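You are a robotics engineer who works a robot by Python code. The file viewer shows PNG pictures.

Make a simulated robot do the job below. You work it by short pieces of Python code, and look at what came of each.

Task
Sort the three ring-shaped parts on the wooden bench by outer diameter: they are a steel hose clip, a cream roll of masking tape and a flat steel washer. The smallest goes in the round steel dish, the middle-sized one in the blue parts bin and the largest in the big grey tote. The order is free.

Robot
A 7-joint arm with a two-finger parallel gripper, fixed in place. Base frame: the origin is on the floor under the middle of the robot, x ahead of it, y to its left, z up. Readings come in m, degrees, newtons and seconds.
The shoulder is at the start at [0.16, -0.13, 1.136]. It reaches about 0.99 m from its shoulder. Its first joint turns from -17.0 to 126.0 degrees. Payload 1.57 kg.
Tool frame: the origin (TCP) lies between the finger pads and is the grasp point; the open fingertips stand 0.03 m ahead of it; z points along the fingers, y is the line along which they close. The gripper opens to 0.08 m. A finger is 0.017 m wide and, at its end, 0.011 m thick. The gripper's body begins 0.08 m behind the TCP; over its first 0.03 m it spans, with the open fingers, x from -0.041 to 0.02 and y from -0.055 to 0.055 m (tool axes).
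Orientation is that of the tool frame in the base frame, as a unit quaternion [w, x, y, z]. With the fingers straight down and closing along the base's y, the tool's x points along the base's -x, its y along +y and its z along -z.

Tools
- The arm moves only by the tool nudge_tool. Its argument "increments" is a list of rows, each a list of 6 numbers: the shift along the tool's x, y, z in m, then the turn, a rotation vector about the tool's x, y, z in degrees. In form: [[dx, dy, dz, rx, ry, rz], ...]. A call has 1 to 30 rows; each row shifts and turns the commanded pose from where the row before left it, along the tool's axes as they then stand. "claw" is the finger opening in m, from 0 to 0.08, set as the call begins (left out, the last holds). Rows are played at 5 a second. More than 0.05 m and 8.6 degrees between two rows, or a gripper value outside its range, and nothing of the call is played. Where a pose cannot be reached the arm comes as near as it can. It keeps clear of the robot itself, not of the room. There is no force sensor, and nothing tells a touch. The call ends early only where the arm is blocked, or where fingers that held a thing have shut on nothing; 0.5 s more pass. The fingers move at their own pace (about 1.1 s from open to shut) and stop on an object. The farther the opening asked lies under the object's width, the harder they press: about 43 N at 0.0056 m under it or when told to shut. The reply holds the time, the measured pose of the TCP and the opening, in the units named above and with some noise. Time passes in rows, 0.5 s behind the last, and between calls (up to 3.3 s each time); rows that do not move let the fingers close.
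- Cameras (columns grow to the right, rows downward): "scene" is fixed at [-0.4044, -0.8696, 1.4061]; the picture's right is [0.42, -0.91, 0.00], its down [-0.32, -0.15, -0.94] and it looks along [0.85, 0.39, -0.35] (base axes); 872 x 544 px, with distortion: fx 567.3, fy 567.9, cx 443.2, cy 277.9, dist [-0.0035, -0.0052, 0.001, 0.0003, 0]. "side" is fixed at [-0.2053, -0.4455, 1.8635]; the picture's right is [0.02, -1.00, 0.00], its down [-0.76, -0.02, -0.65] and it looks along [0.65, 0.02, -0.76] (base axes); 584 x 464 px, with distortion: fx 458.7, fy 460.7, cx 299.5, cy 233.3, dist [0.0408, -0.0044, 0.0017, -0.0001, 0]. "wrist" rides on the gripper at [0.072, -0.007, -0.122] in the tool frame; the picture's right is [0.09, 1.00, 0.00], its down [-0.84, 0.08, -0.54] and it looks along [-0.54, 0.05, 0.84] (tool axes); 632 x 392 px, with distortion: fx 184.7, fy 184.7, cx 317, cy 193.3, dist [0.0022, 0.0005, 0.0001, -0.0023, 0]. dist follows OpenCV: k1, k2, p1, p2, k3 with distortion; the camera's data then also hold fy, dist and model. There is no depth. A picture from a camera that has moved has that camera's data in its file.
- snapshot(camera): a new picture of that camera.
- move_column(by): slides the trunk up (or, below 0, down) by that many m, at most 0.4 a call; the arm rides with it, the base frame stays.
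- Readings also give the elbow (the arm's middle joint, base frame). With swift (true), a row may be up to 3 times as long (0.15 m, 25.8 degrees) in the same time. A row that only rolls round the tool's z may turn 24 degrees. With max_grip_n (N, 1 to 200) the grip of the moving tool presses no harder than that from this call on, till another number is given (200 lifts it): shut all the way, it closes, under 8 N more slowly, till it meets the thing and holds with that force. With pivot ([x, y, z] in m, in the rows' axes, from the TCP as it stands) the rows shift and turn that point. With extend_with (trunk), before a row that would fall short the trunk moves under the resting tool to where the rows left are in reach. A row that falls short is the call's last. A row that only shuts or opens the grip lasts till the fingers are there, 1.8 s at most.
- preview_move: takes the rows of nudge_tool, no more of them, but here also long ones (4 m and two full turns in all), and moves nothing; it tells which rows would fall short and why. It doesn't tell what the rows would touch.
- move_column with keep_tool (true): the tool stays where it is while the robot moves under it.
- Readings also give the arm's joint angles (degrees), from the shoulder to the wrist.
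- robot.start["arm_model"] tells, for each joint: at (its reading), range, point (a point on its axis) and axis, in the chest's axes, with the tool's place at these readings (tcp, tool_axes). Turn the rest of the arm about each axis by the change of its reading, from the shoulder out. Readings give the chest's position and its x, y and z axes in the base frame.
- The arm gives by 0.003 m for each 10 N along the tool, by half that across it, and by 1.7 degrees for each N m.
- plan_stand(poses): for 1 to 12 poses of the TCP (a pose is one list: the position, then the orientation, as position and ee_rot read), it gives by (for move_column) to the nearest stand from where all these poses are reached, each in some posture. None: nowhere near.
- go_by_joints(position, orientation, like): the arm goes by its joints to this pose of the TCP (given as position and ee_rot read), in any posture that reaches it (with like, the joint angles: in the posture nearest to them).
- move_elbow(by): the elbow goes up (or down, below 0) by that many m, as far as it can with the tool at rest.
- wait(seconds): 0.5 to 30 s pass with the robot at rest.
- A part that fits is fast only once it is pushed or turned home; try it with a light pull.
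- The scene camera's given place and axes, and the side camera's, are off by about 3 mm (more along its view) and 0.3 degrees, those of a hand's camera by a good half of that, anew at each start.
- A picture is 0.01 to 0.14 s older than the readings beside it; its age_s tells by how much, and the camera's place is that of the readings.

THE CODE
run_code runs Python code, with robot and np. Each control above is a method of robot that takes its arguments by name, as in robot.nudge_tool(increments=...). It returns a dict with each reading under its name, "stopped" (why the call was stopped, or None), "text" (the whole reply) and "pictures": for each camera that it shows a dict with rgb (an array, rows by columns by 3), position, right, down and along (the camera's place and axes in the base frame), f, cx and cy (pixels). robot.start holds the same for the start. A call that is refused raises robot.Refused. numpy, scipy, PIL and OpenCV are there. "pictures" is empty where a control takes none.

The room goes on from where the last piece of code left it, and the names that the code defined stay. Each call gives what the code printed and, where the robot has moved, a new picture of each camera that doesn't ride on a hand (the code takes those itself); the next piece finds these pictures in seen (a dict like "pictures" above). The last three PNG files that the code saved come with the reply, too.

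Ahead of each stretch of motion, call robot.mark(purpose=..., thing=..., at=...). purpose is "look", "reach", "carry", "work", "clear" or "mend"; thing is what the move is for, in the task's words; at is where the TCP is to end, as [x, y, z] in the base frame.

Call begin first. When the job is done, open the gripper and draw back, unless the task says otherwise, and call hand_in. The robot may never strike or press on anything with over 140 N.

Request:
begin()

```text
The code runs in /workdir/runs/start0.
t: 0.0
position: [0.4327, -0.0214, 1.325]
ee_rot: [-0.001, 0.001, 1.0, 0.0]
finger_gap: 0.0802
joint angles: [3.9, -15.9, 18.9, 108.5, 5.1, 86.6, 14.0]
elbow: [0.0887, -0.1123, 1.5358]
trunk travel left (down, up): [-0.711, 0.079]
chest position: [0.1604, 0.0019, 1.1361]
chest axes: [[1.0, -0.0002, -0.0003], [0.0002, 1.0, -0.0003], [0.0003, 0.0003, 1.0]]
at 0 s; pictures: scene, side
```

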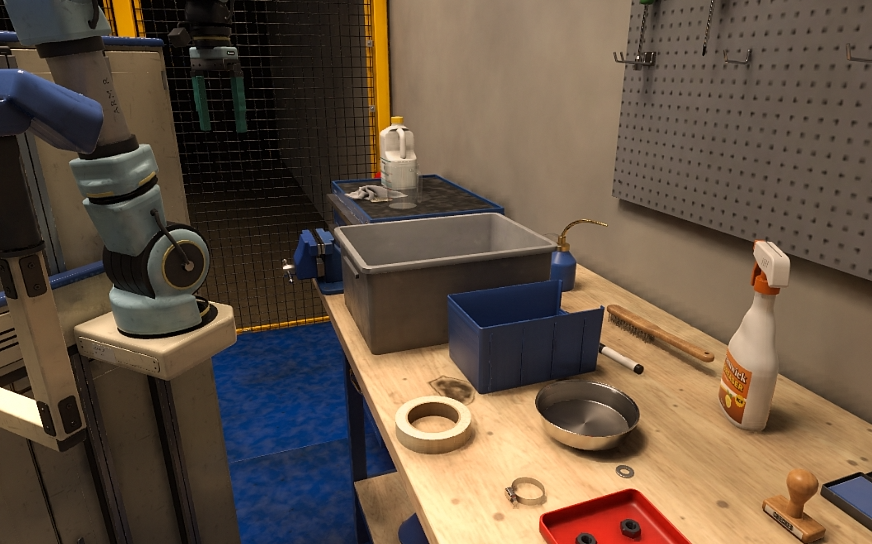

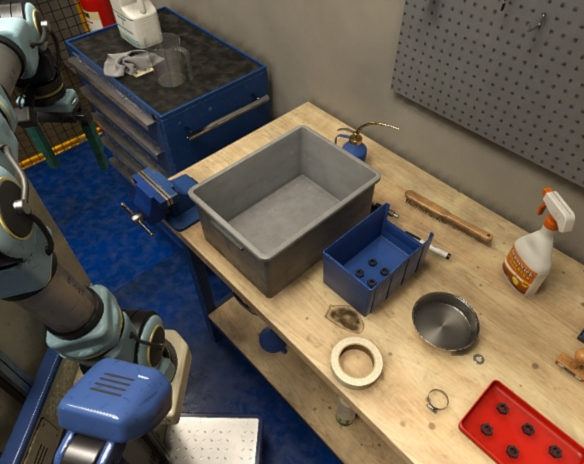

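```python
import pprint
from PIL import Image
S=robot.start
for k,v in S.items():
    if k!='pictures': print(k, v)
for c,p in S['pictures'].items():
    print(c,{k:(v if k!='rgb' else v.shape) for k,v in p.items()})
def crop(p,box,s,name):
    im=Image.fromarray(p['rgb']).crop(box)
    im=im.resize((im.width*s,im.height*s),Image.BICUBIC); im.save(name)
crop(S['pictures']['scene'],(380,360,680,544),4,'a.png')
crop(S['pictures']['side'],(310,270,530,440),5,'b.png')
w=robot.snapshot(camera='wrist')
print(w['text'])
Image.fromarray(w['pictures']['wrist']['rgb']).resize((1264,784)).save('c.png')
```

```text
stopped None
text t: 0.0
position: [0.4327, -0.0214, 1.325]
ee_rot: [-0.001, 0.001, 1.0, 0.0]
finger_gap: 0.0802
joint angles: [3.9, -15.9, 18.9, 108.5, 5.1, 86.6, 14.0]
elbow: [0.0887, -0.1123, 1.5358]
trunk travel left (down, up): [-0.711, 0.079]
chest position: [0.1604, 0.0019, 1.1361]
chest axes: [[1.0, -0.0002, -0.0003], [0.0002, 1.0, -0.0003], [0.0003, 0.0003, 1.0]]
t 0.0
position [0.4327, -0.0214, 1.325]
ee_rot [-0.001, 0.001, 1.0, 0.0]
finger_gap 0.0802
joint angles [3.9, -15.9, 18.9, 108.5, 5.1, 86.6, 14.0]
elbow [0.0887, -0.1123, 1.5358]
trunk travel left (down, up) [-0.711, 0.079]
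chest position [0.1604, 0.0019, 1.1361]
chest axes [[1.0, -0.0002, -0.0003], [0.0002, 1.0, -0.0003], [0.0003, 0.0003, 1.0]]
arm_model {'at': [3.87, -15.94, 18.9, 108.53, 5.12, 86.61, 14.05], 'range': [[-15.0, 124.0], [-18.0, 155.0], [-147.0, 147.0], [2.0, 147.0], [-164.0, 164.0], [-115.0, 115.0], [-172.0, 172.0]], 'point': [[-0.0003, -0.1303, -0.0996], [-0.0003, -0.1303, 0.0004], [-0.0334, -0.1281, 0.1166], [-0.0745, -0.1127, 0.3978], [0.0376, -0.0811, 0.4299], [0.2728, -0.0222, 0.4156], [0.2728, -0.0222, 0.3456]], 'axis': [[0.0003, 0.0003, -1.0], [0.0676, 0.9977, 0.0003], [-0.2743, 0.0183, 0.9615], [-0.2469, 0.965, -0.0888], [0.9684, 0.2423, -0.0589], [-0.2427, 0.9701, 0.0003], [0.0002, 0.0003, -1.0]], 'slides': [False, False, False, False, False, False, False], 'tcp': [0.2728, -0.0222, 0.1906], 'tool_axes': [[-1.0, 0.0, -0.0002], [0.0, 1.0, 0.0003], [0.0002, 0.0003, -1.0]]}
scene {'position': array([-0.4044, -0.8696,  1.4061]), 'right': array([ 0.4155, -0.9096,  0.    ]), 'down': array([-0.3177, -0.1451, -0.937 ]), 'along': array([ 0.8523,  0.3893, -0.3492]), 'f': 567.3, 'cx': 443.2, 'cy': 277.9, 'fy': 567.9, 'dist': array([-0.0035, -0.0052,  0.001 ,  0.0003,  0.    ]), 'model': 'radial', 'age_s': 0.021, 'rgb': (544, 872, 3)}
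wrist {'position': array([ 0.3606, -0.0284,  1.4459]), 'right': array([-0.0919,  0.9958, -0.0016]), 'down': array([0.8377, 0.0783, 0.5405]), 'along': array([ 0.5383,  0.0483, -0.8414]), 'f': 184.7, 'cx': 317.0, 'cy': 193.3, 'fy': 184.7, 'dist': array([ 0.0022,  0.0005,  0.0001, -0.0023,  0.    ]), 'model': 'radial', 'age_s': 0.044, 'rgb': (392, 632, 3)}
side {'position': array([-0.2053, -0.4455,  1.8635]), 'right': array([ 0.024 , -0.9997,  0.    ]), 'down': array([-0.7622, -0.0183, -0.6471]), 'along': array([ 0.6469,  0.0156, -0.7624]), 'f': 458.7, 'cx': 299.5, 'cy': 233.3, 'fy': 460.7, 'dist': array([ 0.0408, -0.0044,  0.0017, -0.0001,  0.    ]), 'model': 'radial', 'age_s': 0.032, 'rgb': (464, 584, 3)}
taken
at 0 s; pictures: a.png, b.png, c.png
```

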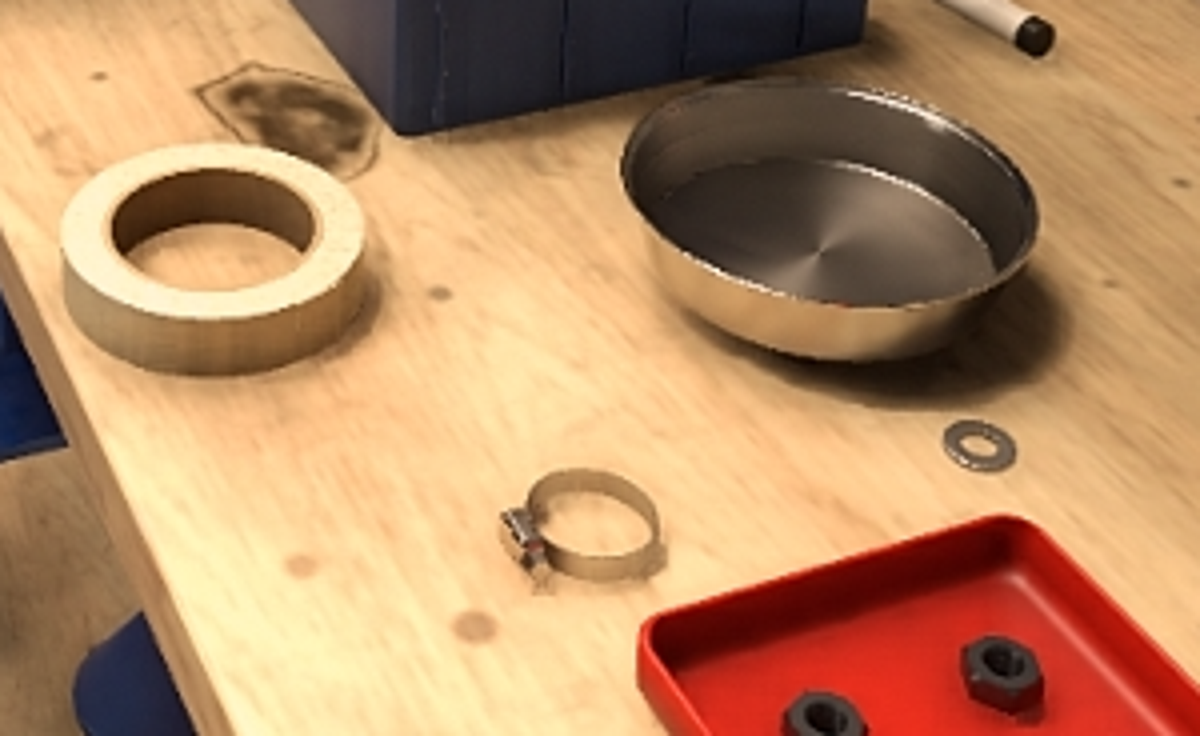

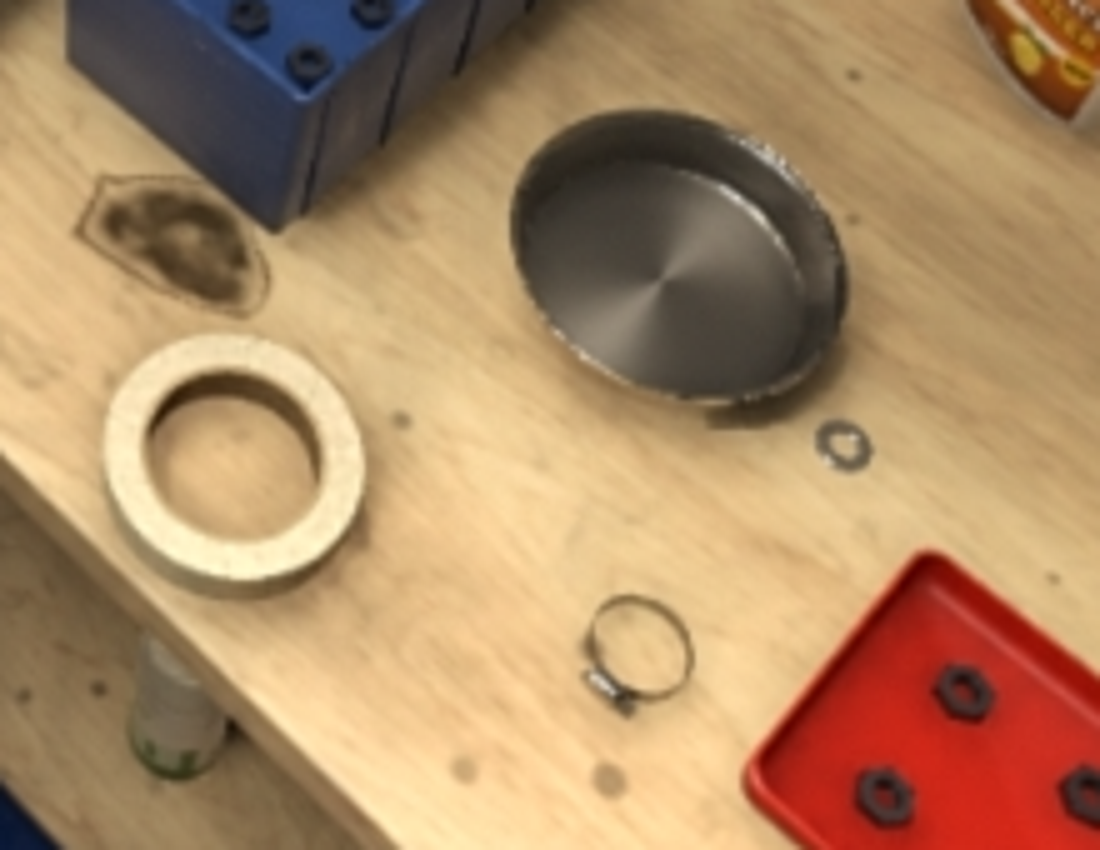

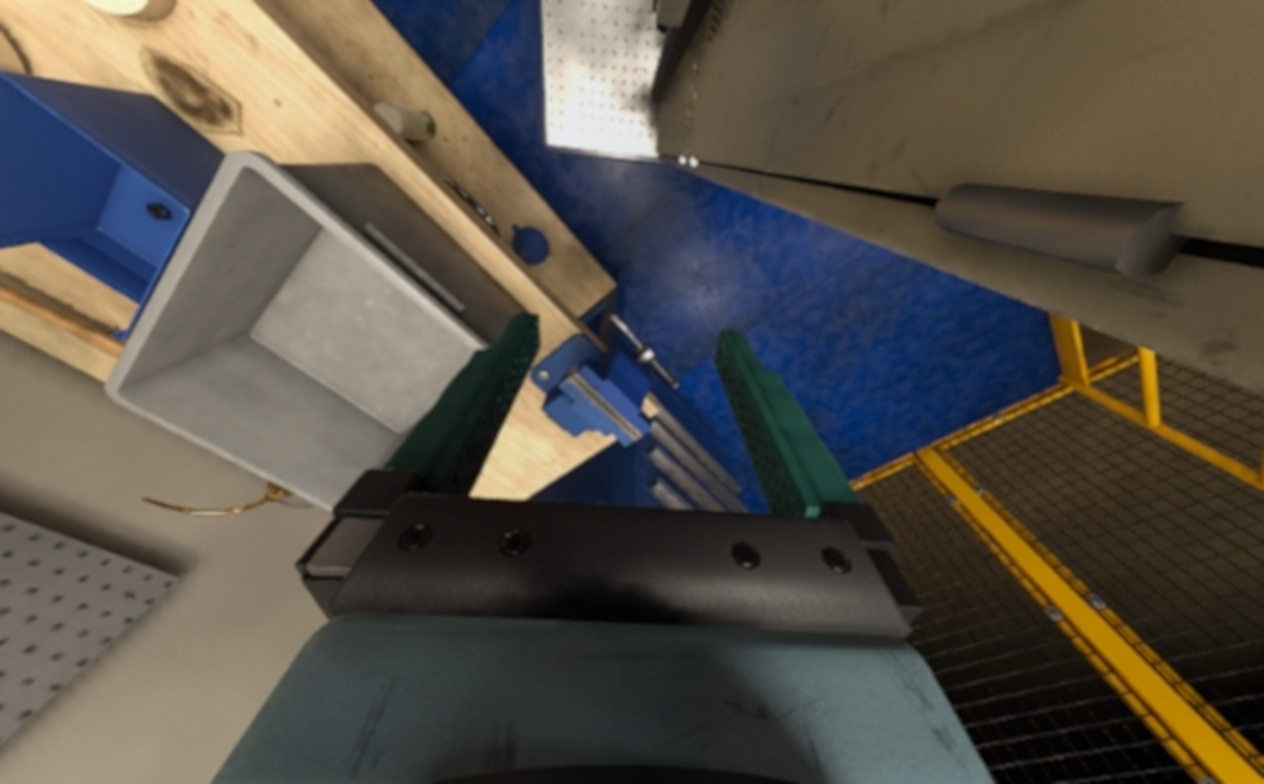

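```python
import cv2
from scipy.spatial.transform import Rotation as Rot
np.set_printoptions(precision=4,suppress=True)
def K(p): return np.array([[p['f'],0,p['cx']],[0,p.get('fy',p['f']),p['cy']],[0,0,1.]])
def Rm(p): return np.array([p['right'],p['down'],p['along']])
def ray(p,uv):
    n=cv2.undistortPoints(np.array([[uv]],float),K(p),np.array(p['dist']))[0,0]
    d=Rm(p).T@np.array([n[0],n[1],1]); return np.array(p['position']),d/np.linalg.norm(d)
def proj(p,X):
    X=np.atleast_2d(np.array(X,float)); c=(X-p['position'])@Rm(p).T
    return cv2.projectPoints(c,np.zeros(3),np.zeros(3),K(p),np.array(p['dist']))[0][:,0]
def tri(*obs):
    A=np.zeros((3,3));b=np.zeros(3);rs=[]
    for p,uv in obs:
        o,d=ray(p,uv);M=np.eye(3)-np.outer(d,d);A+=M;b+=M@o;rs.append((o,M))
    X=np.linalg.solve(A,b);return X,[round(float(np.linalg.norm(M@(X-o))),4) for o,M in rs]
def onz(p,uv,z):
    o,d=ray(p,uv);return o+d*(z-o[2])/d[2]
def un(box,s,XY): return (box[0]+(XY[0]+.5)/s-.5,box[1]+(XY[1]+.5)/s-.5)
sc=S['pictures']['scene'];sd=S['pictures']['side'];w0=w['pictures']['wrist']
for n,a,b in [('washer',(979,446),(843,446)),('k1',(441,293),(401,420)),('k2',(474,627),(608,779)),('k3',(301,566),(465,769)),('dishc',(822,255),(664,279)),('tape',(213,228),(234,457)),('bincorner',(405,133),(277,232)),('tray',(1008,517),(928,552)),('k4',(1181,183),(853,75)),('nut',(1000,660),(965,689))]:
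    print(n,*tri((sc,un((380,360),4,a)),(sd,un((310,270),5,b))))
crop(sc,(320,190,640,410),4,'a.png')
crop(sd,(175,110,455,330),4,'b.png')
```

```text
washer [ 0.2585 -0.8317  0.9007] [0.0007, 0.0007]
k1 [ 0.2662 -0.6382  0.8982] [0.001, 0.001]
k2 [ 0.1139 -0.7048  0.8984] [0.0008, 0.0008]
k3 [ 0.1157 -0.6474  0.8986] [0.0006, 0.0006]
dishc [ 0.3337 -0.7644  0.9091] [0.0001, 0.0001]
tape [ 0.2353 -0.5594  0.923 ] [0.0014, 0.0014]
bincorner [ 0.3584 -0.5886  0.9015] [0.0009, 0.0009]
tray [ 0.2016 -0.8466  0.922 ] [0.0002, 0.0002]
k4 [ 0.4569 -0.8827  0.899 ] [0.0004, 0.0004]
nut [ 0.1491 -0.8513  0.9135] [0.0007, 0.0007]
at 0 s; pictures: a.png, b.png
```

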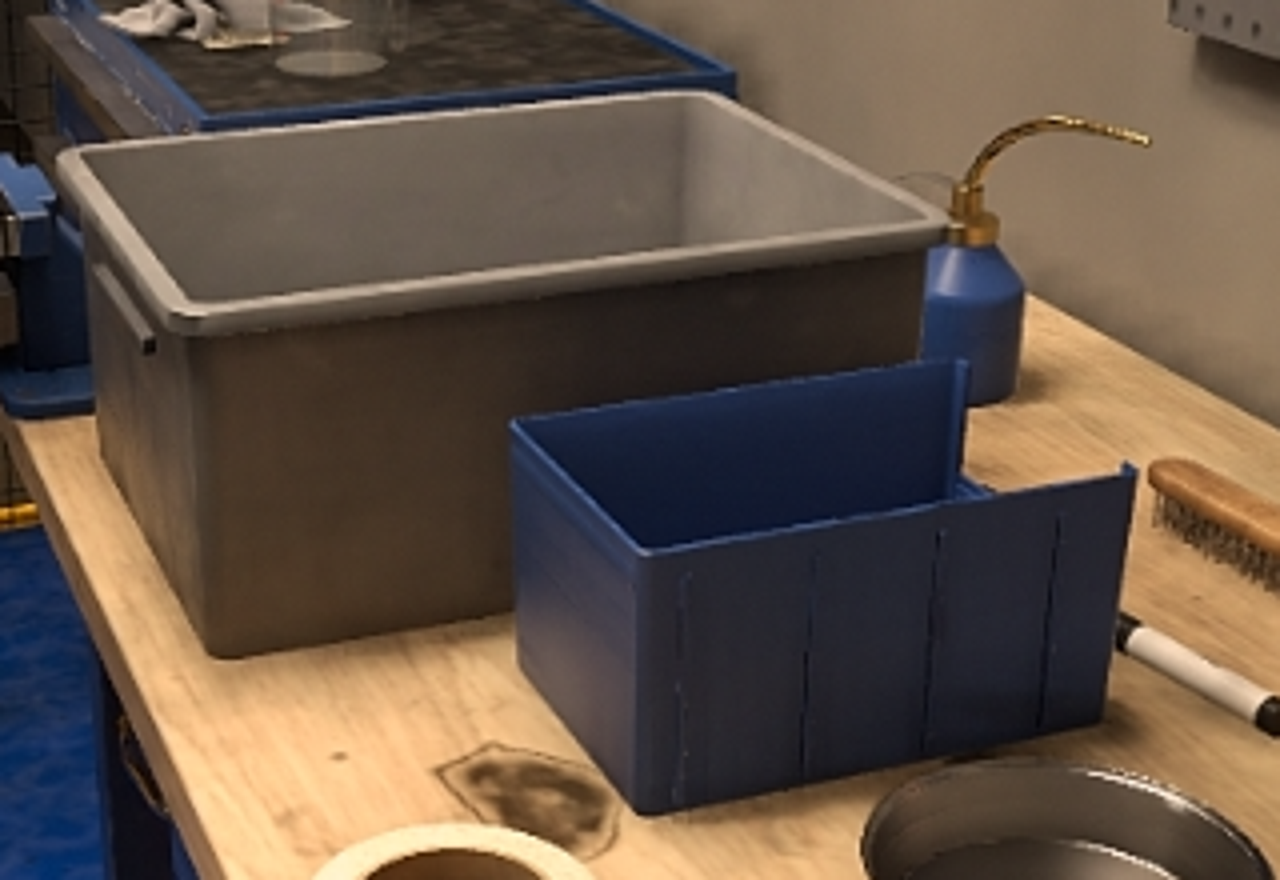

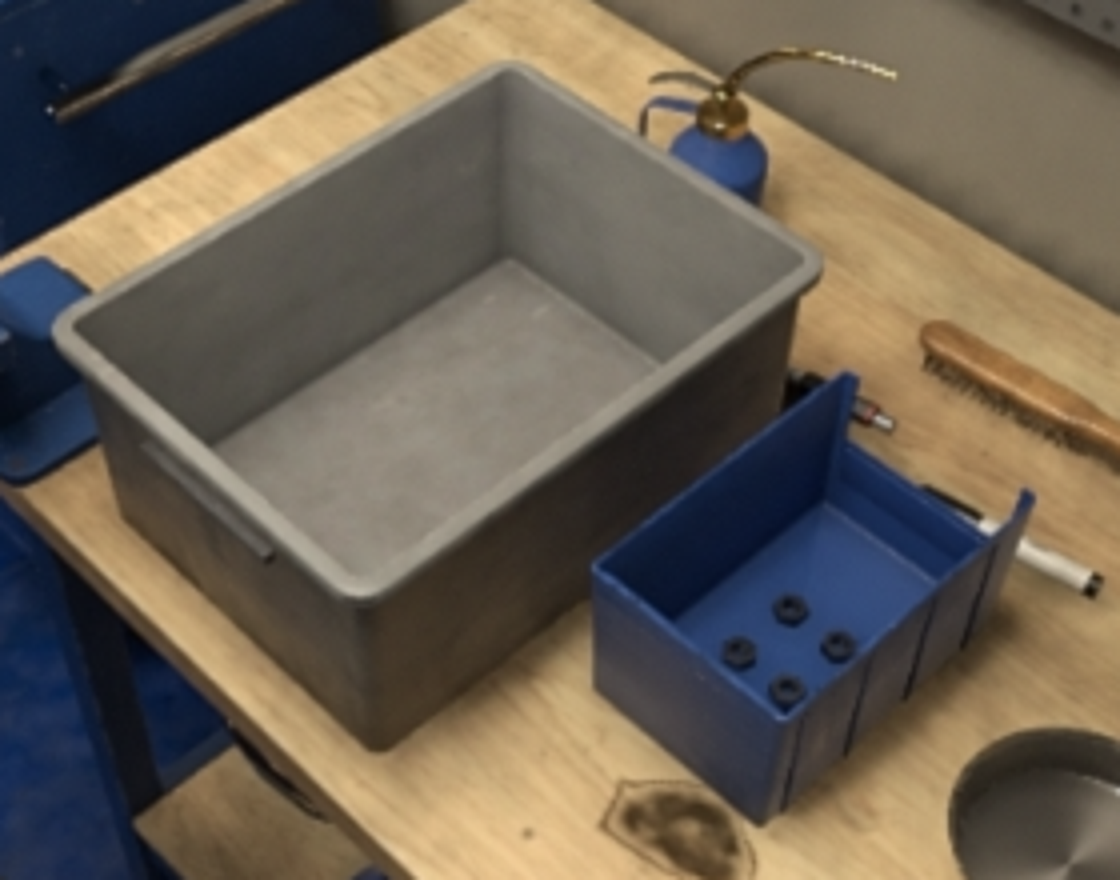

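```python
P={}
for n,a,b in [('t_nearL',(62,155),(58,328)),('t_nearR',(182,316),(358,596)),('t_farR',(942,218),(820,262)),('t_farL',(700,92),(505,63)),('t_bot',(222,657),(378,750)),
 ('b_nearL',(514,423),(596,567)),('b_nearR',(645,555),(786,719)),('b_farR',(1130,466),(1028,493)),('b_farL',(960,362),(850,375)),('b_botL',(519,665),(595,688))]:
    X,e=tri((sc,un((320,190),4,a)),(sd,un((175,110),4,b)));P[n]=X;print(n,X,e)
print('spray top',tri((sc,(770,243)),(sd,(555,190))))
print('spray base',onz(sc,(743,420),.9))
def ortho(p,c,half,z,res=0.00025):
    n=int(2*half/res); g=(np.arange(n)+.5)*res-half
    # up = +x , left = +y
    XX,YY=np.meshgrid(c[0]-g,c[1]-g,indexing='ij')
    uv=proj(p,np.stack([XX.ravel(),YY.ravel(),np.full(n*n,z)],1)).reshape(n,n,2).astype(np.float32)
    return cv2.remap(p['rgb'],uv[...,0],uv[...,1],cv2.INTER_CUBIC)
Image.fromarray(ortho(sd,(0.4,-0.6),0.55,0.899,0.001)).save('a.png')
Image.fromarray(np.hstack([ortho(p,(0.235,-0.56),0.075,0.923) for p in (sc,sd)])).save('b.png')
Image.fromarray(np.vstack([np.hstack([ortho(p,c,0.04,z,0.00016) for p in (sc,sd)]) for c,z in (((0.17,-0.722),0.908),((0.2585,-0.8317),0.901))])).save('c.png')
```

```text
t_nearL [ 0.5892 -0.1568  1.0749] [0.0009, 0.0009]
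t_nearR [ 0.392  -0.355   1.0737] [0.0003, 0.0003]
t_farR [ 0.6559 -0.6262  1.0794] [0.0005, 0.0005]
t_farL [ 0.8628 -0.4253  1.0746] [0.0021, 0.0021]
t_bot [ 0.4074 -0.3566  0.8983] [0.0012, 0.0012]
b_nearL [ 0.4558 -0.486   1.0215] [0.0004, 0.0004]
b_nearR [ 0.3538 -0.5882  1.0211] [0.0, 0.0]
b_farR [ 0.5179 -0.7458  1.0226] [0.0007, 0.0007]
b_farL [ 0.6142 -0.6493  1.0218] [0.0006, 0.0006]
b_botL [ 0.4532 -0.4901  0.9019] [0.0004, 0.0004]
spray top (array([ 0.523 , -0.9757,  1.1638]), [0.0009, 0.0009])
spray base [ 0.4564 -0.9807  0.9   ]
at 0 s; pictures: a.png, b.png, c.png
```

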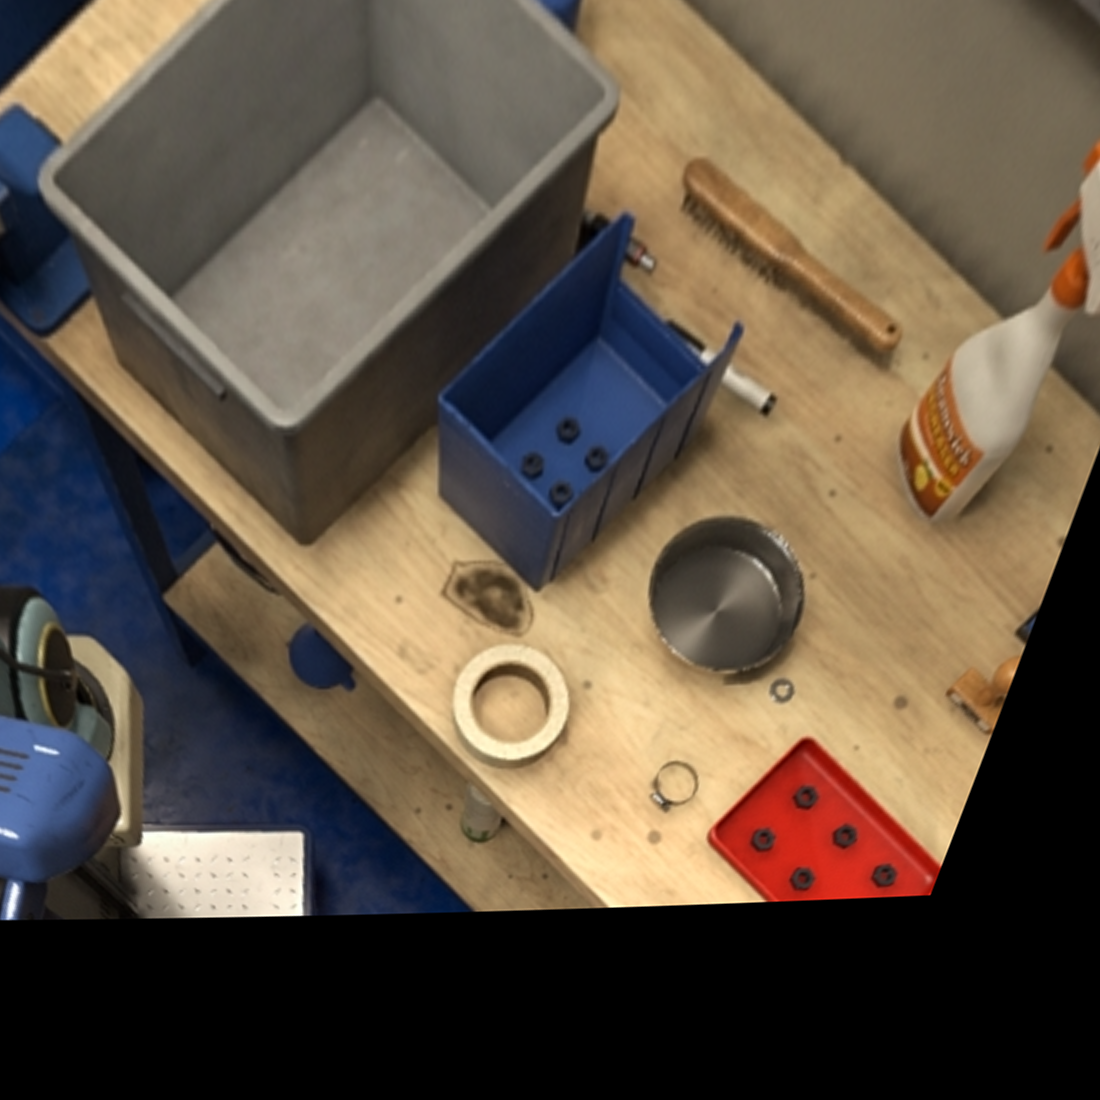

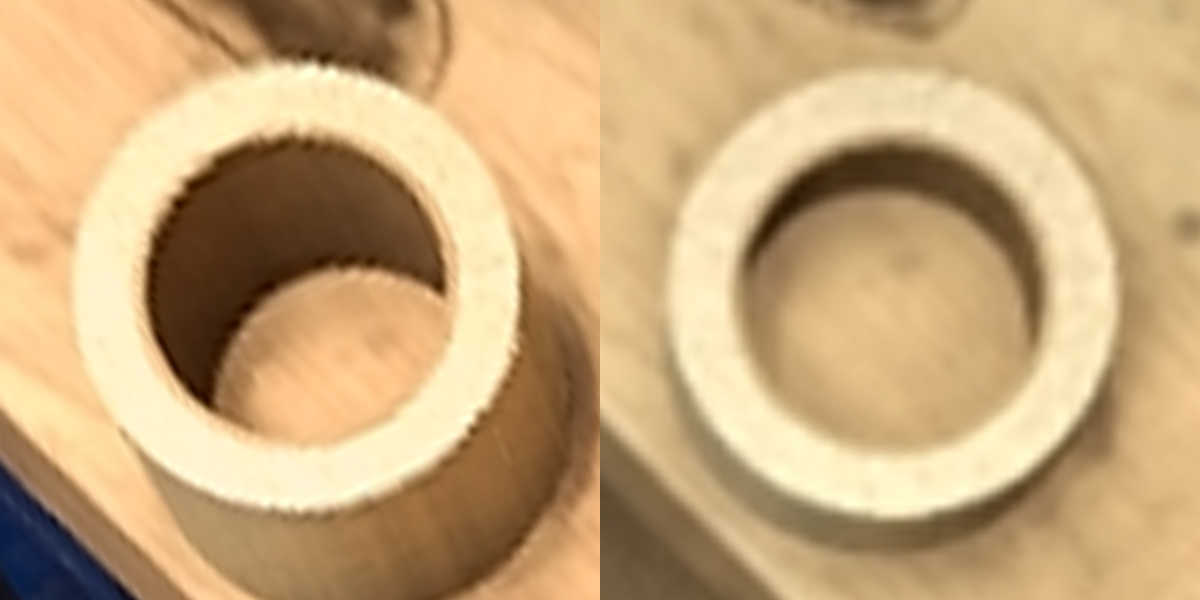

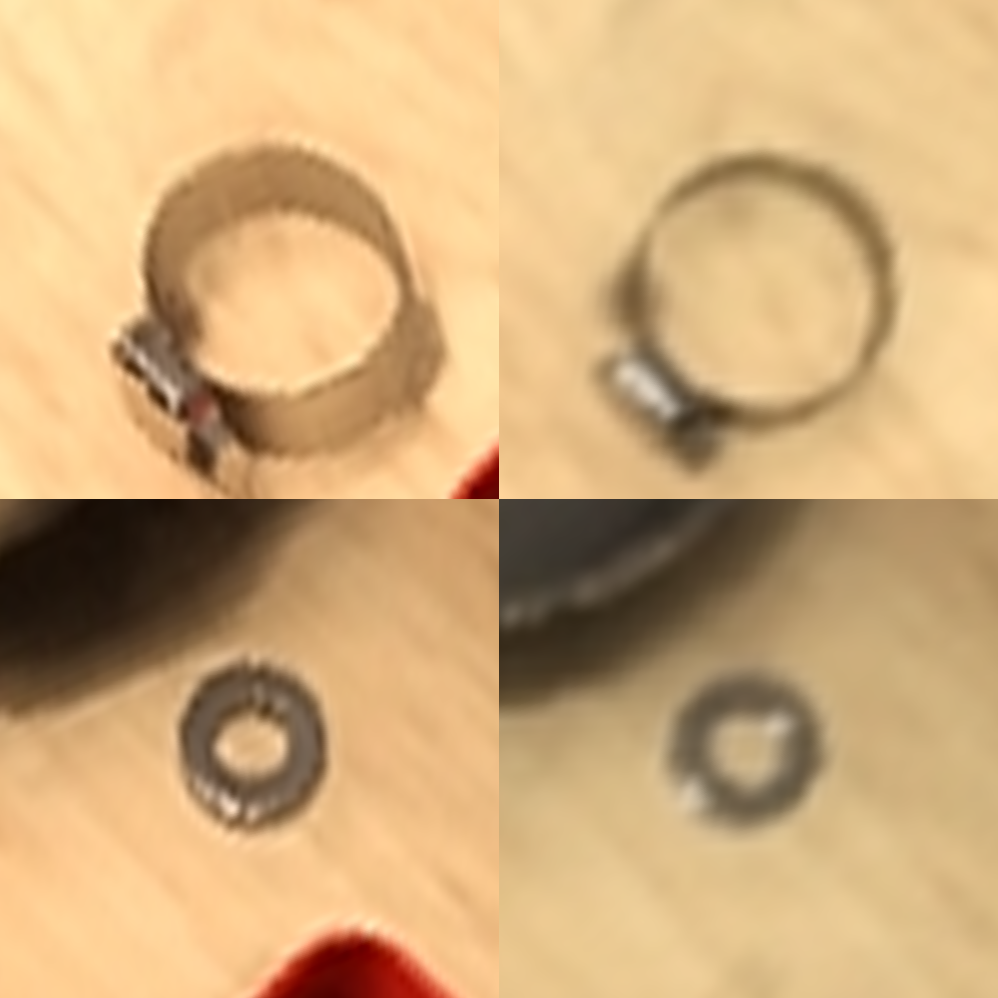

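```python
from scipy.spatial.transform import Slerp
def Rdown(yaw): return Rot.from_euler('z',yaw,degrees=True)*Rot.from_matrix(np.diag([-1.,1,-1]))
def q2R(q): return Rot.from_quat([q[1],q[2],q[3],q[0]])
def R2q(R): q=R.as_quat(); return [q[3],q[0],q[1],q[2]]
def rounded(pts,r):
    pts=[np.array(p,float) for p in pts]; out=[pts[0]]
    for i in range(1,len(pts)-1):
        a,b,c=pts[i-1:i+2]; la,lc=np.linalg.norm(b-a),np.linalg.norm(c-b)
        ri=r[i-1] if hasattr(r,'__len__') else r
        ra=min(ri,la*(0.9 if i==1 else .5)); rc=min(ri,lc*(0.9 if i==len(pts)-2 else .5))
        p0=b+(a-b)/la*ra;p2=b+(c-b)/lc*rc
        for t in np.linspace(0,1,25): out.append((1-t)**2*p0+2*t*(1-t)*b+t*t*p2)
    out.append(pts[-1]); return np.array(out)
def plan(p0,R0,pts,R1,r=0.08,vmax=0.046,acc=0.014,dec=0.010,turn=(0,1)):
    C=rounded([p0]+list(pts),r); s=np.r_[0,np.cumsum(np.linalg.norm(np.diff(C,axis=0),axis=1))];L=s[-1]
    g=np.linspace(0,L,2001);m=(g[1:]+g[:-1])/2
    v=np.minimum(vmax,np.minimum(np.sqrt(2*acc*m),np.sqrt(2*dec*(L-m))))
    f=lambda x:(lambda u:u*u*(3-2*u))(np.clip((x/L-turn[0])/(turn[1]-turn[0]),0,1))
    ang=np.degrees((R0.inv()*R1).magnitude())
    dt=np.maximum(np.diff(g)/v,np.diff(f(g))*ang/8.0)
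    T=np.r_[0,np.cumsum(dt)];n=int(np.ceil(T[-1]))
    ss=np.interp(np.linspace(0,T[-1],n+1),T,g)
    Ps=np.stack([np.interp(ss,s,C[:,k]) for k in range(3)],1)
    Rs=Slerp([0,1],Rot.concatenate([R0,R1]))(f(ss))
    rows=[list(map(float,np.r_[Rs[i].inv().apply(Ps[i+1]-Ps[i]),(Rs[i].inv()*Rs[i+1]).as_rotvec(degrees=True)])) for i in range(n)]
    return rows,Ps
last=S
def cur(): return np.array(last['position']),q2R(last['ee_rot'])
def show(r):
    R=q2R(r['ee_rot']);e=(R*Rdown(0).inv()).as_euler('xyz',degrees=True)
    print('t',r['t'],'pos',r['position'],'rpy',e.round(2),'gap',r['finger_gap'],'stop',r['stopped'],'q',r['joint angles'],'elbow',r['elbow'],'chest',r['chest position'])
def go(pts,yaw,claw=None,extra={},**kw):
    global last
    rows,Ps=plan(*cur(),pts,Rdown(yaw),**kw)
    assert len(rows)<=30,len(rows)
    a=dict(increments=rows,**extra)
    if claw is not None:a['claw']=claw
    last=robot.nudge_tool(**a);show(last);return last
def snap(cam='wrist'):
    return robot.snapshot(camera=cam)['pictures'][cam]
U=np.array([1,-1,0])/2**.5;V=np.array([1,1,0])/2**.5
tape=np.array([0.237,-0.559,0]);g=tape+0.047*V;print(g)
pts=[(0.41,-0.30,1.27),(g[0],g[1],1.15),(g[0],g[1],1.0)]
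rows,Ps=plan(*cur(),pts,Rdown(-45),r=0.12,turn=(0,.8));print(len(rows));print(Ps)
print(robot.preview_move(increments=rows+[[0,0,.068,0,0,0]])['text'])
poses=[list(p)+R2q(Rdown(y)) for p,y in [((g[0],g[1],.933),-45),((0.62,-0.33,.937),-45),((0.62,-0.33,1.17),-45),((0.166,-0.7255,.931),-45),((0.535,-0.67,.935),-45),((0.535,-0.67,1.1),-45),((0.2585,-0.8317,.929),-135),((0.334,-0.764,1.05),-135)]]
print(robot.plan_stand(poses=[[float(x) for x in p] for p in poses])['text'])
```

```text
[ 0.2702 -0.5258  0.    ]
19
[[ 0.4327 -0.0214  1.325 ]
 [ 0.4321 -0.0291  1.3235]
 [ 0.4303 -0.0504  1.3193]
 [ 0.4275 -0.0853  1.3124]
 [ 0.4239 -0.1298  1.3036]
 [ 0.4202 -0.1746  1.2948]
 [ 0.4153 -0.2191  1.2852]
 [ 0.4068 -0.2626  1.2735]
 [ 0.3945 -0.3045  1.2597]
 [ 0.3785 -0.3444  1.2439]
 [ 0.359  -0.382   1.2263]
 [ 0.3372 -0.4176  1.2075]
 [ 0.3156 -0.4526  1.1873]
 [ 0.2964 -0.4835  1.1597]
 [ 0.2818 -0.5071  1.1234]
 [ 0.2734 -0.5207  1.0821]
 [ 0.2706 -0.5252  1.0471]
 [ 0.2702 -0.5258  1.0215]
 [ 0.2702 -0.5258  1.0058]
 [ 0.2702 -0.5258  1.    ]]
would fall short: row 4, 5, 6, 7, 8, 9, 10, 11, 12, 13, 14 (row 4: joint 1, 2 at its end (1 is at the shoulder); short by 0.046 m and 3.0 degrees; another posture of the arm reaches the last pose; with extend_with the robot looks for a place from which the rows are in reach)
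by: 0.0
at 0 s; pictures: scene, side
```

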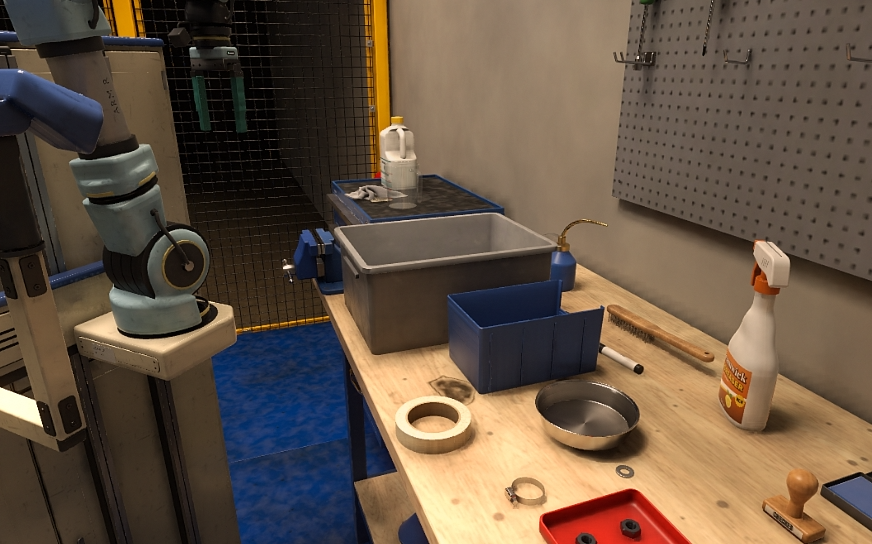

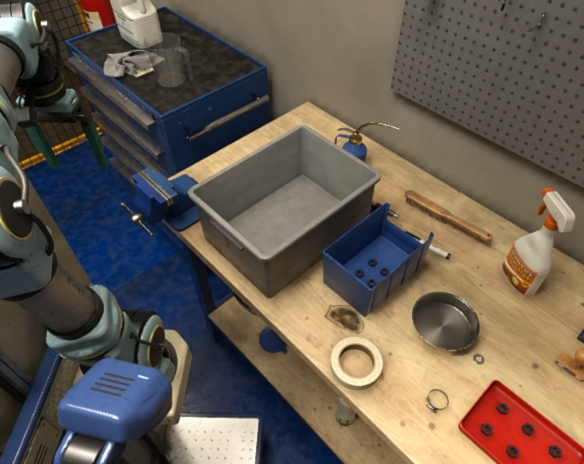

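```python
for via in [(0.47,-0.30,1.27),(0.52,-0.28,1.27),(0.55,-0.25,1.27)]:
    pts=[via,(g[0],g[1],1.15),(g[0],g[1],1.0)]
    rows,Ps=plan(*cur(),pts,Rdown(-45),r=[0.2,0.1],turn=(0,.8));print(via,len(rows),np.linalg.norm(Ps[:,:2]-[.16,-.13],axis=1).min())
    pr=robot.preview_move(increments=rows+[[0,0,.068,0,0,0]]);print(pr)
```

```text
(0.47, -0.3, 1.27) 20 0.2848944108593749
{'stopped': None, 'text': 'every row is in reach', 'every row is in reach': '', 'pictures': {}}
(0.52, -0.28, 1.27) 20 0.29321779588690855
{'stopped': None, 'text': 'every row is in reach', 'every row is in reach': '', 'pictures': {}}
(0.55, -0.25, 1.27) 21 0.29352895938901835
{'stopped': None, 'text': 'every row is in reach', 'every row is in reach': '', 'pictures': {}}
at 0 s; pictures: scene, side
```

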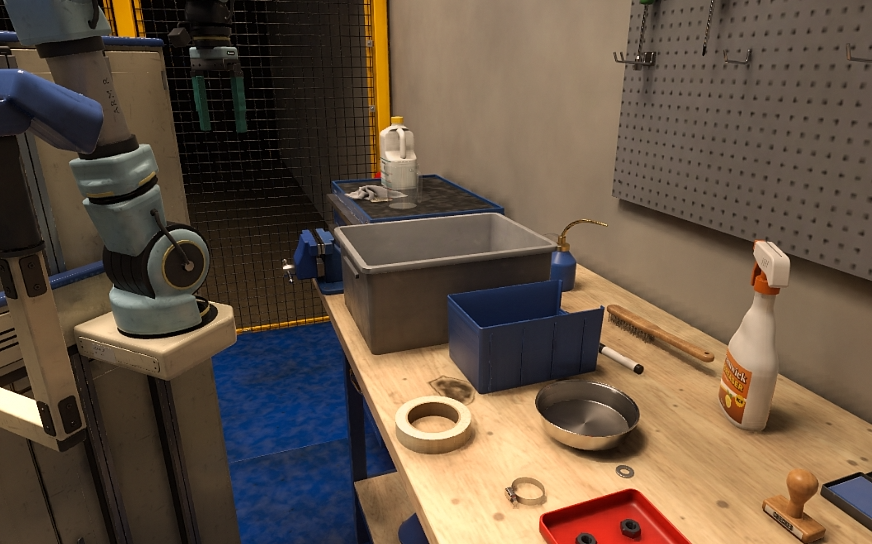

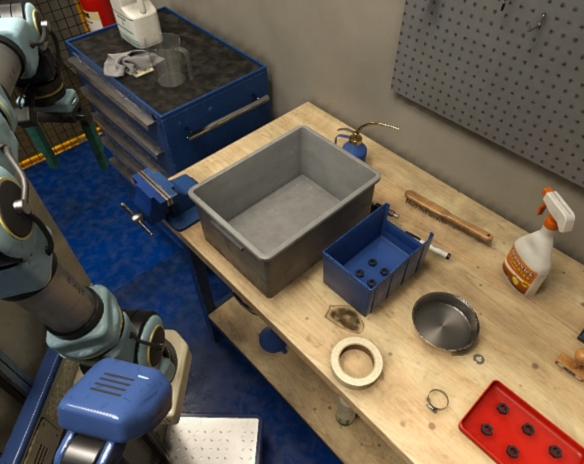

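```python
robot.mark(purpose='reach',thing='cream roll of masking tape',at=[float(g[0]),float(g[1]),0.933])
go([(0.51,-0.29,1.27),(g[0],g[1],1.15),(g[0],g[1],0.99)],-45,claw=0.046,r=[0.2,0.1],turn=(0,.8))
w1=snap();r1=last
Image.fromarray(w1['rgb']).resize((1264,784),Image.BICUBIC).save('a.png')
```

```text
t 5.2 pos [0.2714, -0.5264, 0.9913] rpy [  0.11   0.04 -44.77] gap 0.046 stop None q [53.7, 23.6, -24.4, 125.5, 17.3, 34.2, -45.8] elbow [0.262, -0.2969, 1.4904] chest [0.1599, -0.0003, 1.1354]
at 5 s; pictures: scene, side, a.png
```

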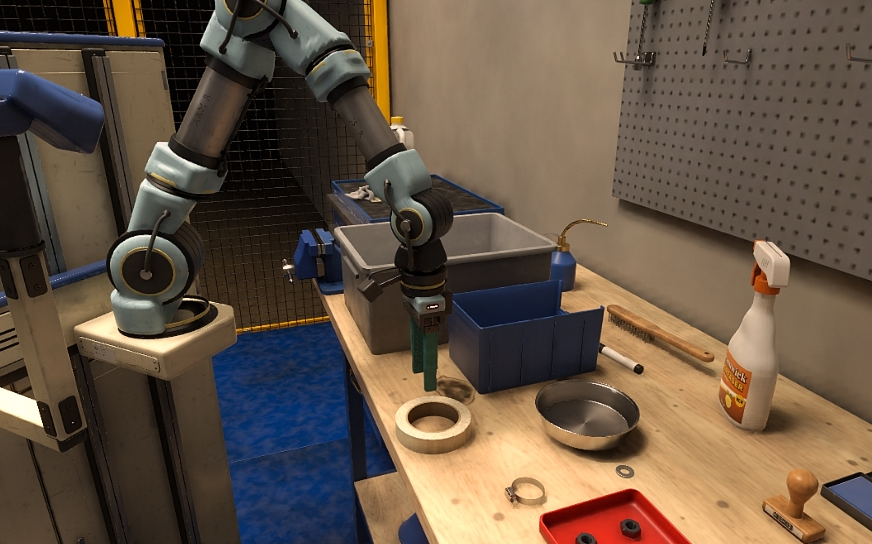

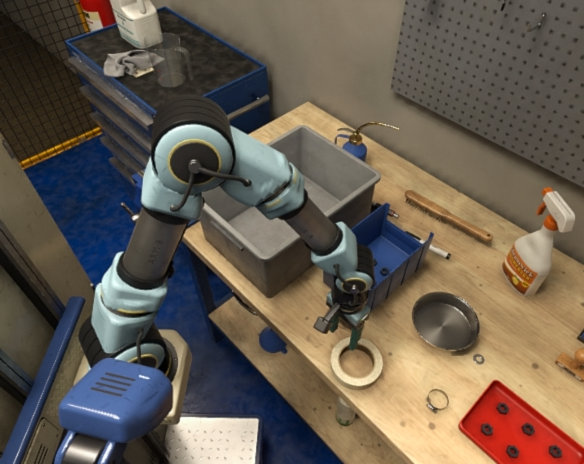

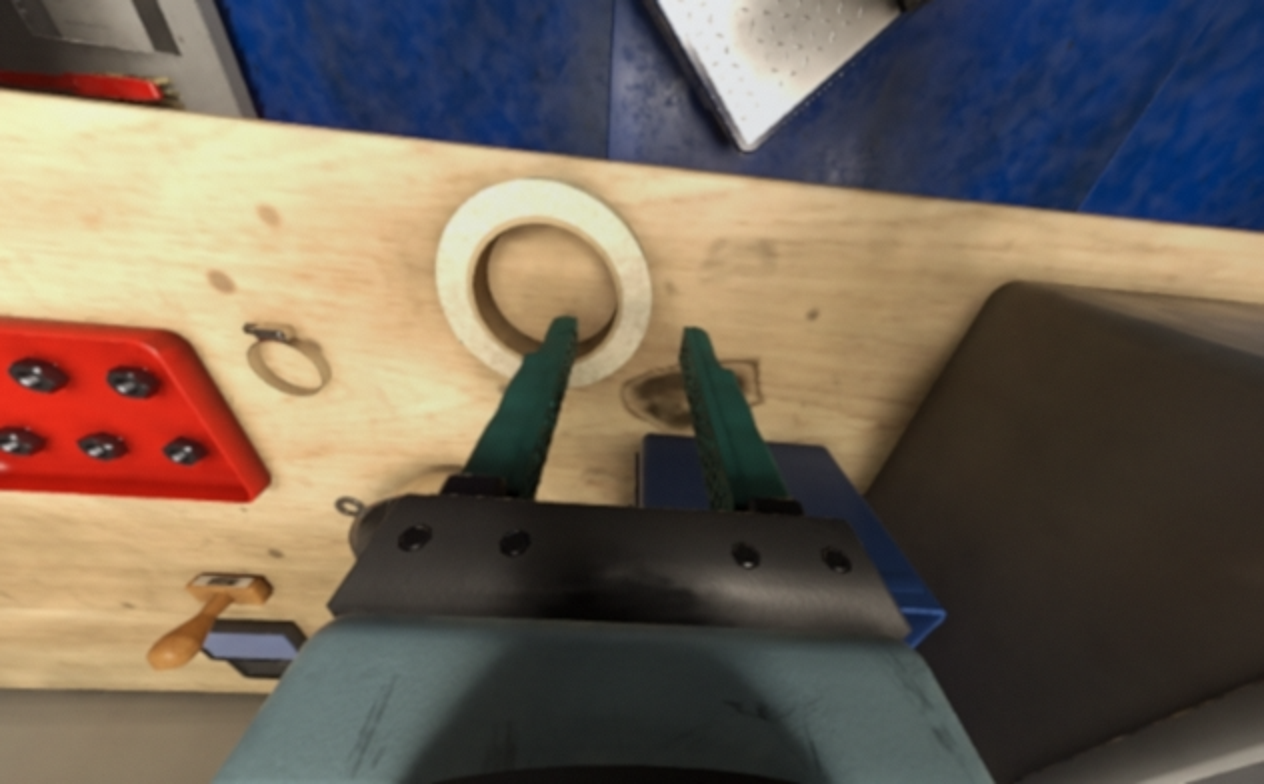

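```python
def overlay(p,box,s,polys,name=None,gain=1):
    im=Image.fromarray(p['rgb']).crop(box);im=np.array(im.resize((im.width*s,im.height*s),Image.BICUBIC))
    if gain!=1: im=(255*(im/255.)**(1/gain)).astype(np.uint8)
    for pl in polys:
        uv=(proj(p,pl)-box[:2]+.5)*s-.5
        cv2.polylines(im,[np.round(uv*16).astype(np.int32)],True,(255,0,255),1,cv2.LINE_AA,4)
    if name: Image.fromarray(im).save(name)
    return im
def circ(c,r,z): a=np.linspace(0,2*np.pi,60);return np.stack([c[0]+r*np.cos(a),c[1]+r*np.sin(a),np.full(60,z)],1)
def tips(r,dz=0):
    p=np.array(r['position']);R=q2R(r['ee_rot']);h=r['finger_gap']/2
    return [p+R.apply([[-.0085,s*h,.03+dz],[.0085,s*h,.03+dz],[.0085,s*(h+.011),.03+dz],[-.0085,s*(h+.011),.03+dz]]) for s in (1,-1)]
overlay(w1,(90,70,390,270),4,tips(r1)+tips(r1,.038)+[circ(tape,.056,.923),circ(tape,.038,.923),circ((.166,-.7255),.021,.908),circ((.2585,-.8317),.012,.901),circ((.1139,-.7048),.006,.8985),circ((.1157,-.6474),.006,.8985)],'a.png')
overlay(seen['scene'],(350,250,490,410),6,tips(r1),'b.png',1.5)
s1=dict(seen)
```

```text
at 5 s; pictures: a.png, b.png
```

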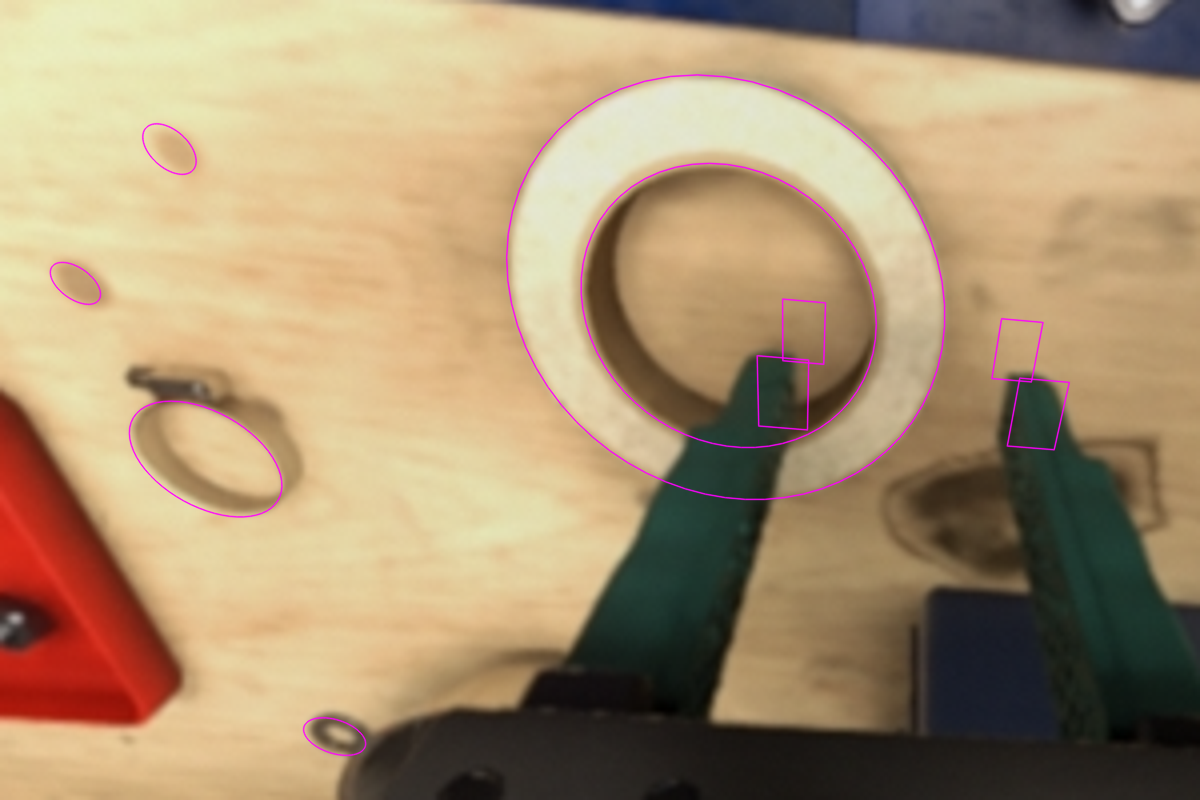

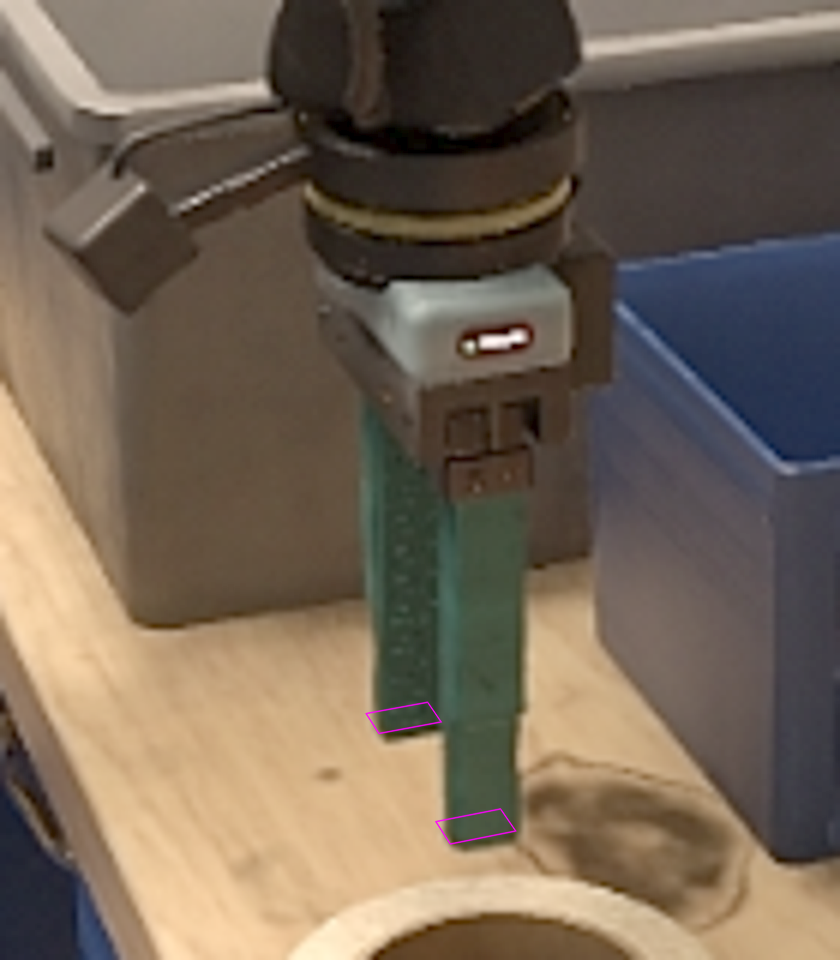

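```python
go([(g[0],g[1],0.934)],-45)
w2=snap();r2=last
last=robot.nudge_tool(increments=[[0]*6],claw=0.0,max_grip_n=30);show(last)
w3=snap();r3=last
Image.fromarray(np.hstack([overlay(w2,(190,70,400,270),3,tips(r2)),overlay(w3,(190,70,400,270),3,tips(r3))])).save('a.png')
```

```text
t 6.6 pos [0.2717, -0.5256, 0.9335] rpy [  0.06   0.15 -44.77] gap 0.046 stop None q [57.1, 30.4, -20.6, 126.8, 23.8, 26.5, -51.8] elbow [0.2763, -0.3351, 1.4643] chest [0.1599, -0.0004, 1.1352]
t 8.0 pos [0.2717, -0.5261, 0.9335] rpy [  0.11   0.04 -44.92] gap 0.0181 stop None q [57.2, 30.4, -20.5, 126.9, 23.9, 26.3, -51.8] elbow [0.2763, -0.3351, 1.4643] chest [0.16, -0.0004, 1.1352]
at 8 s; pictures: scene, side, a.png
```

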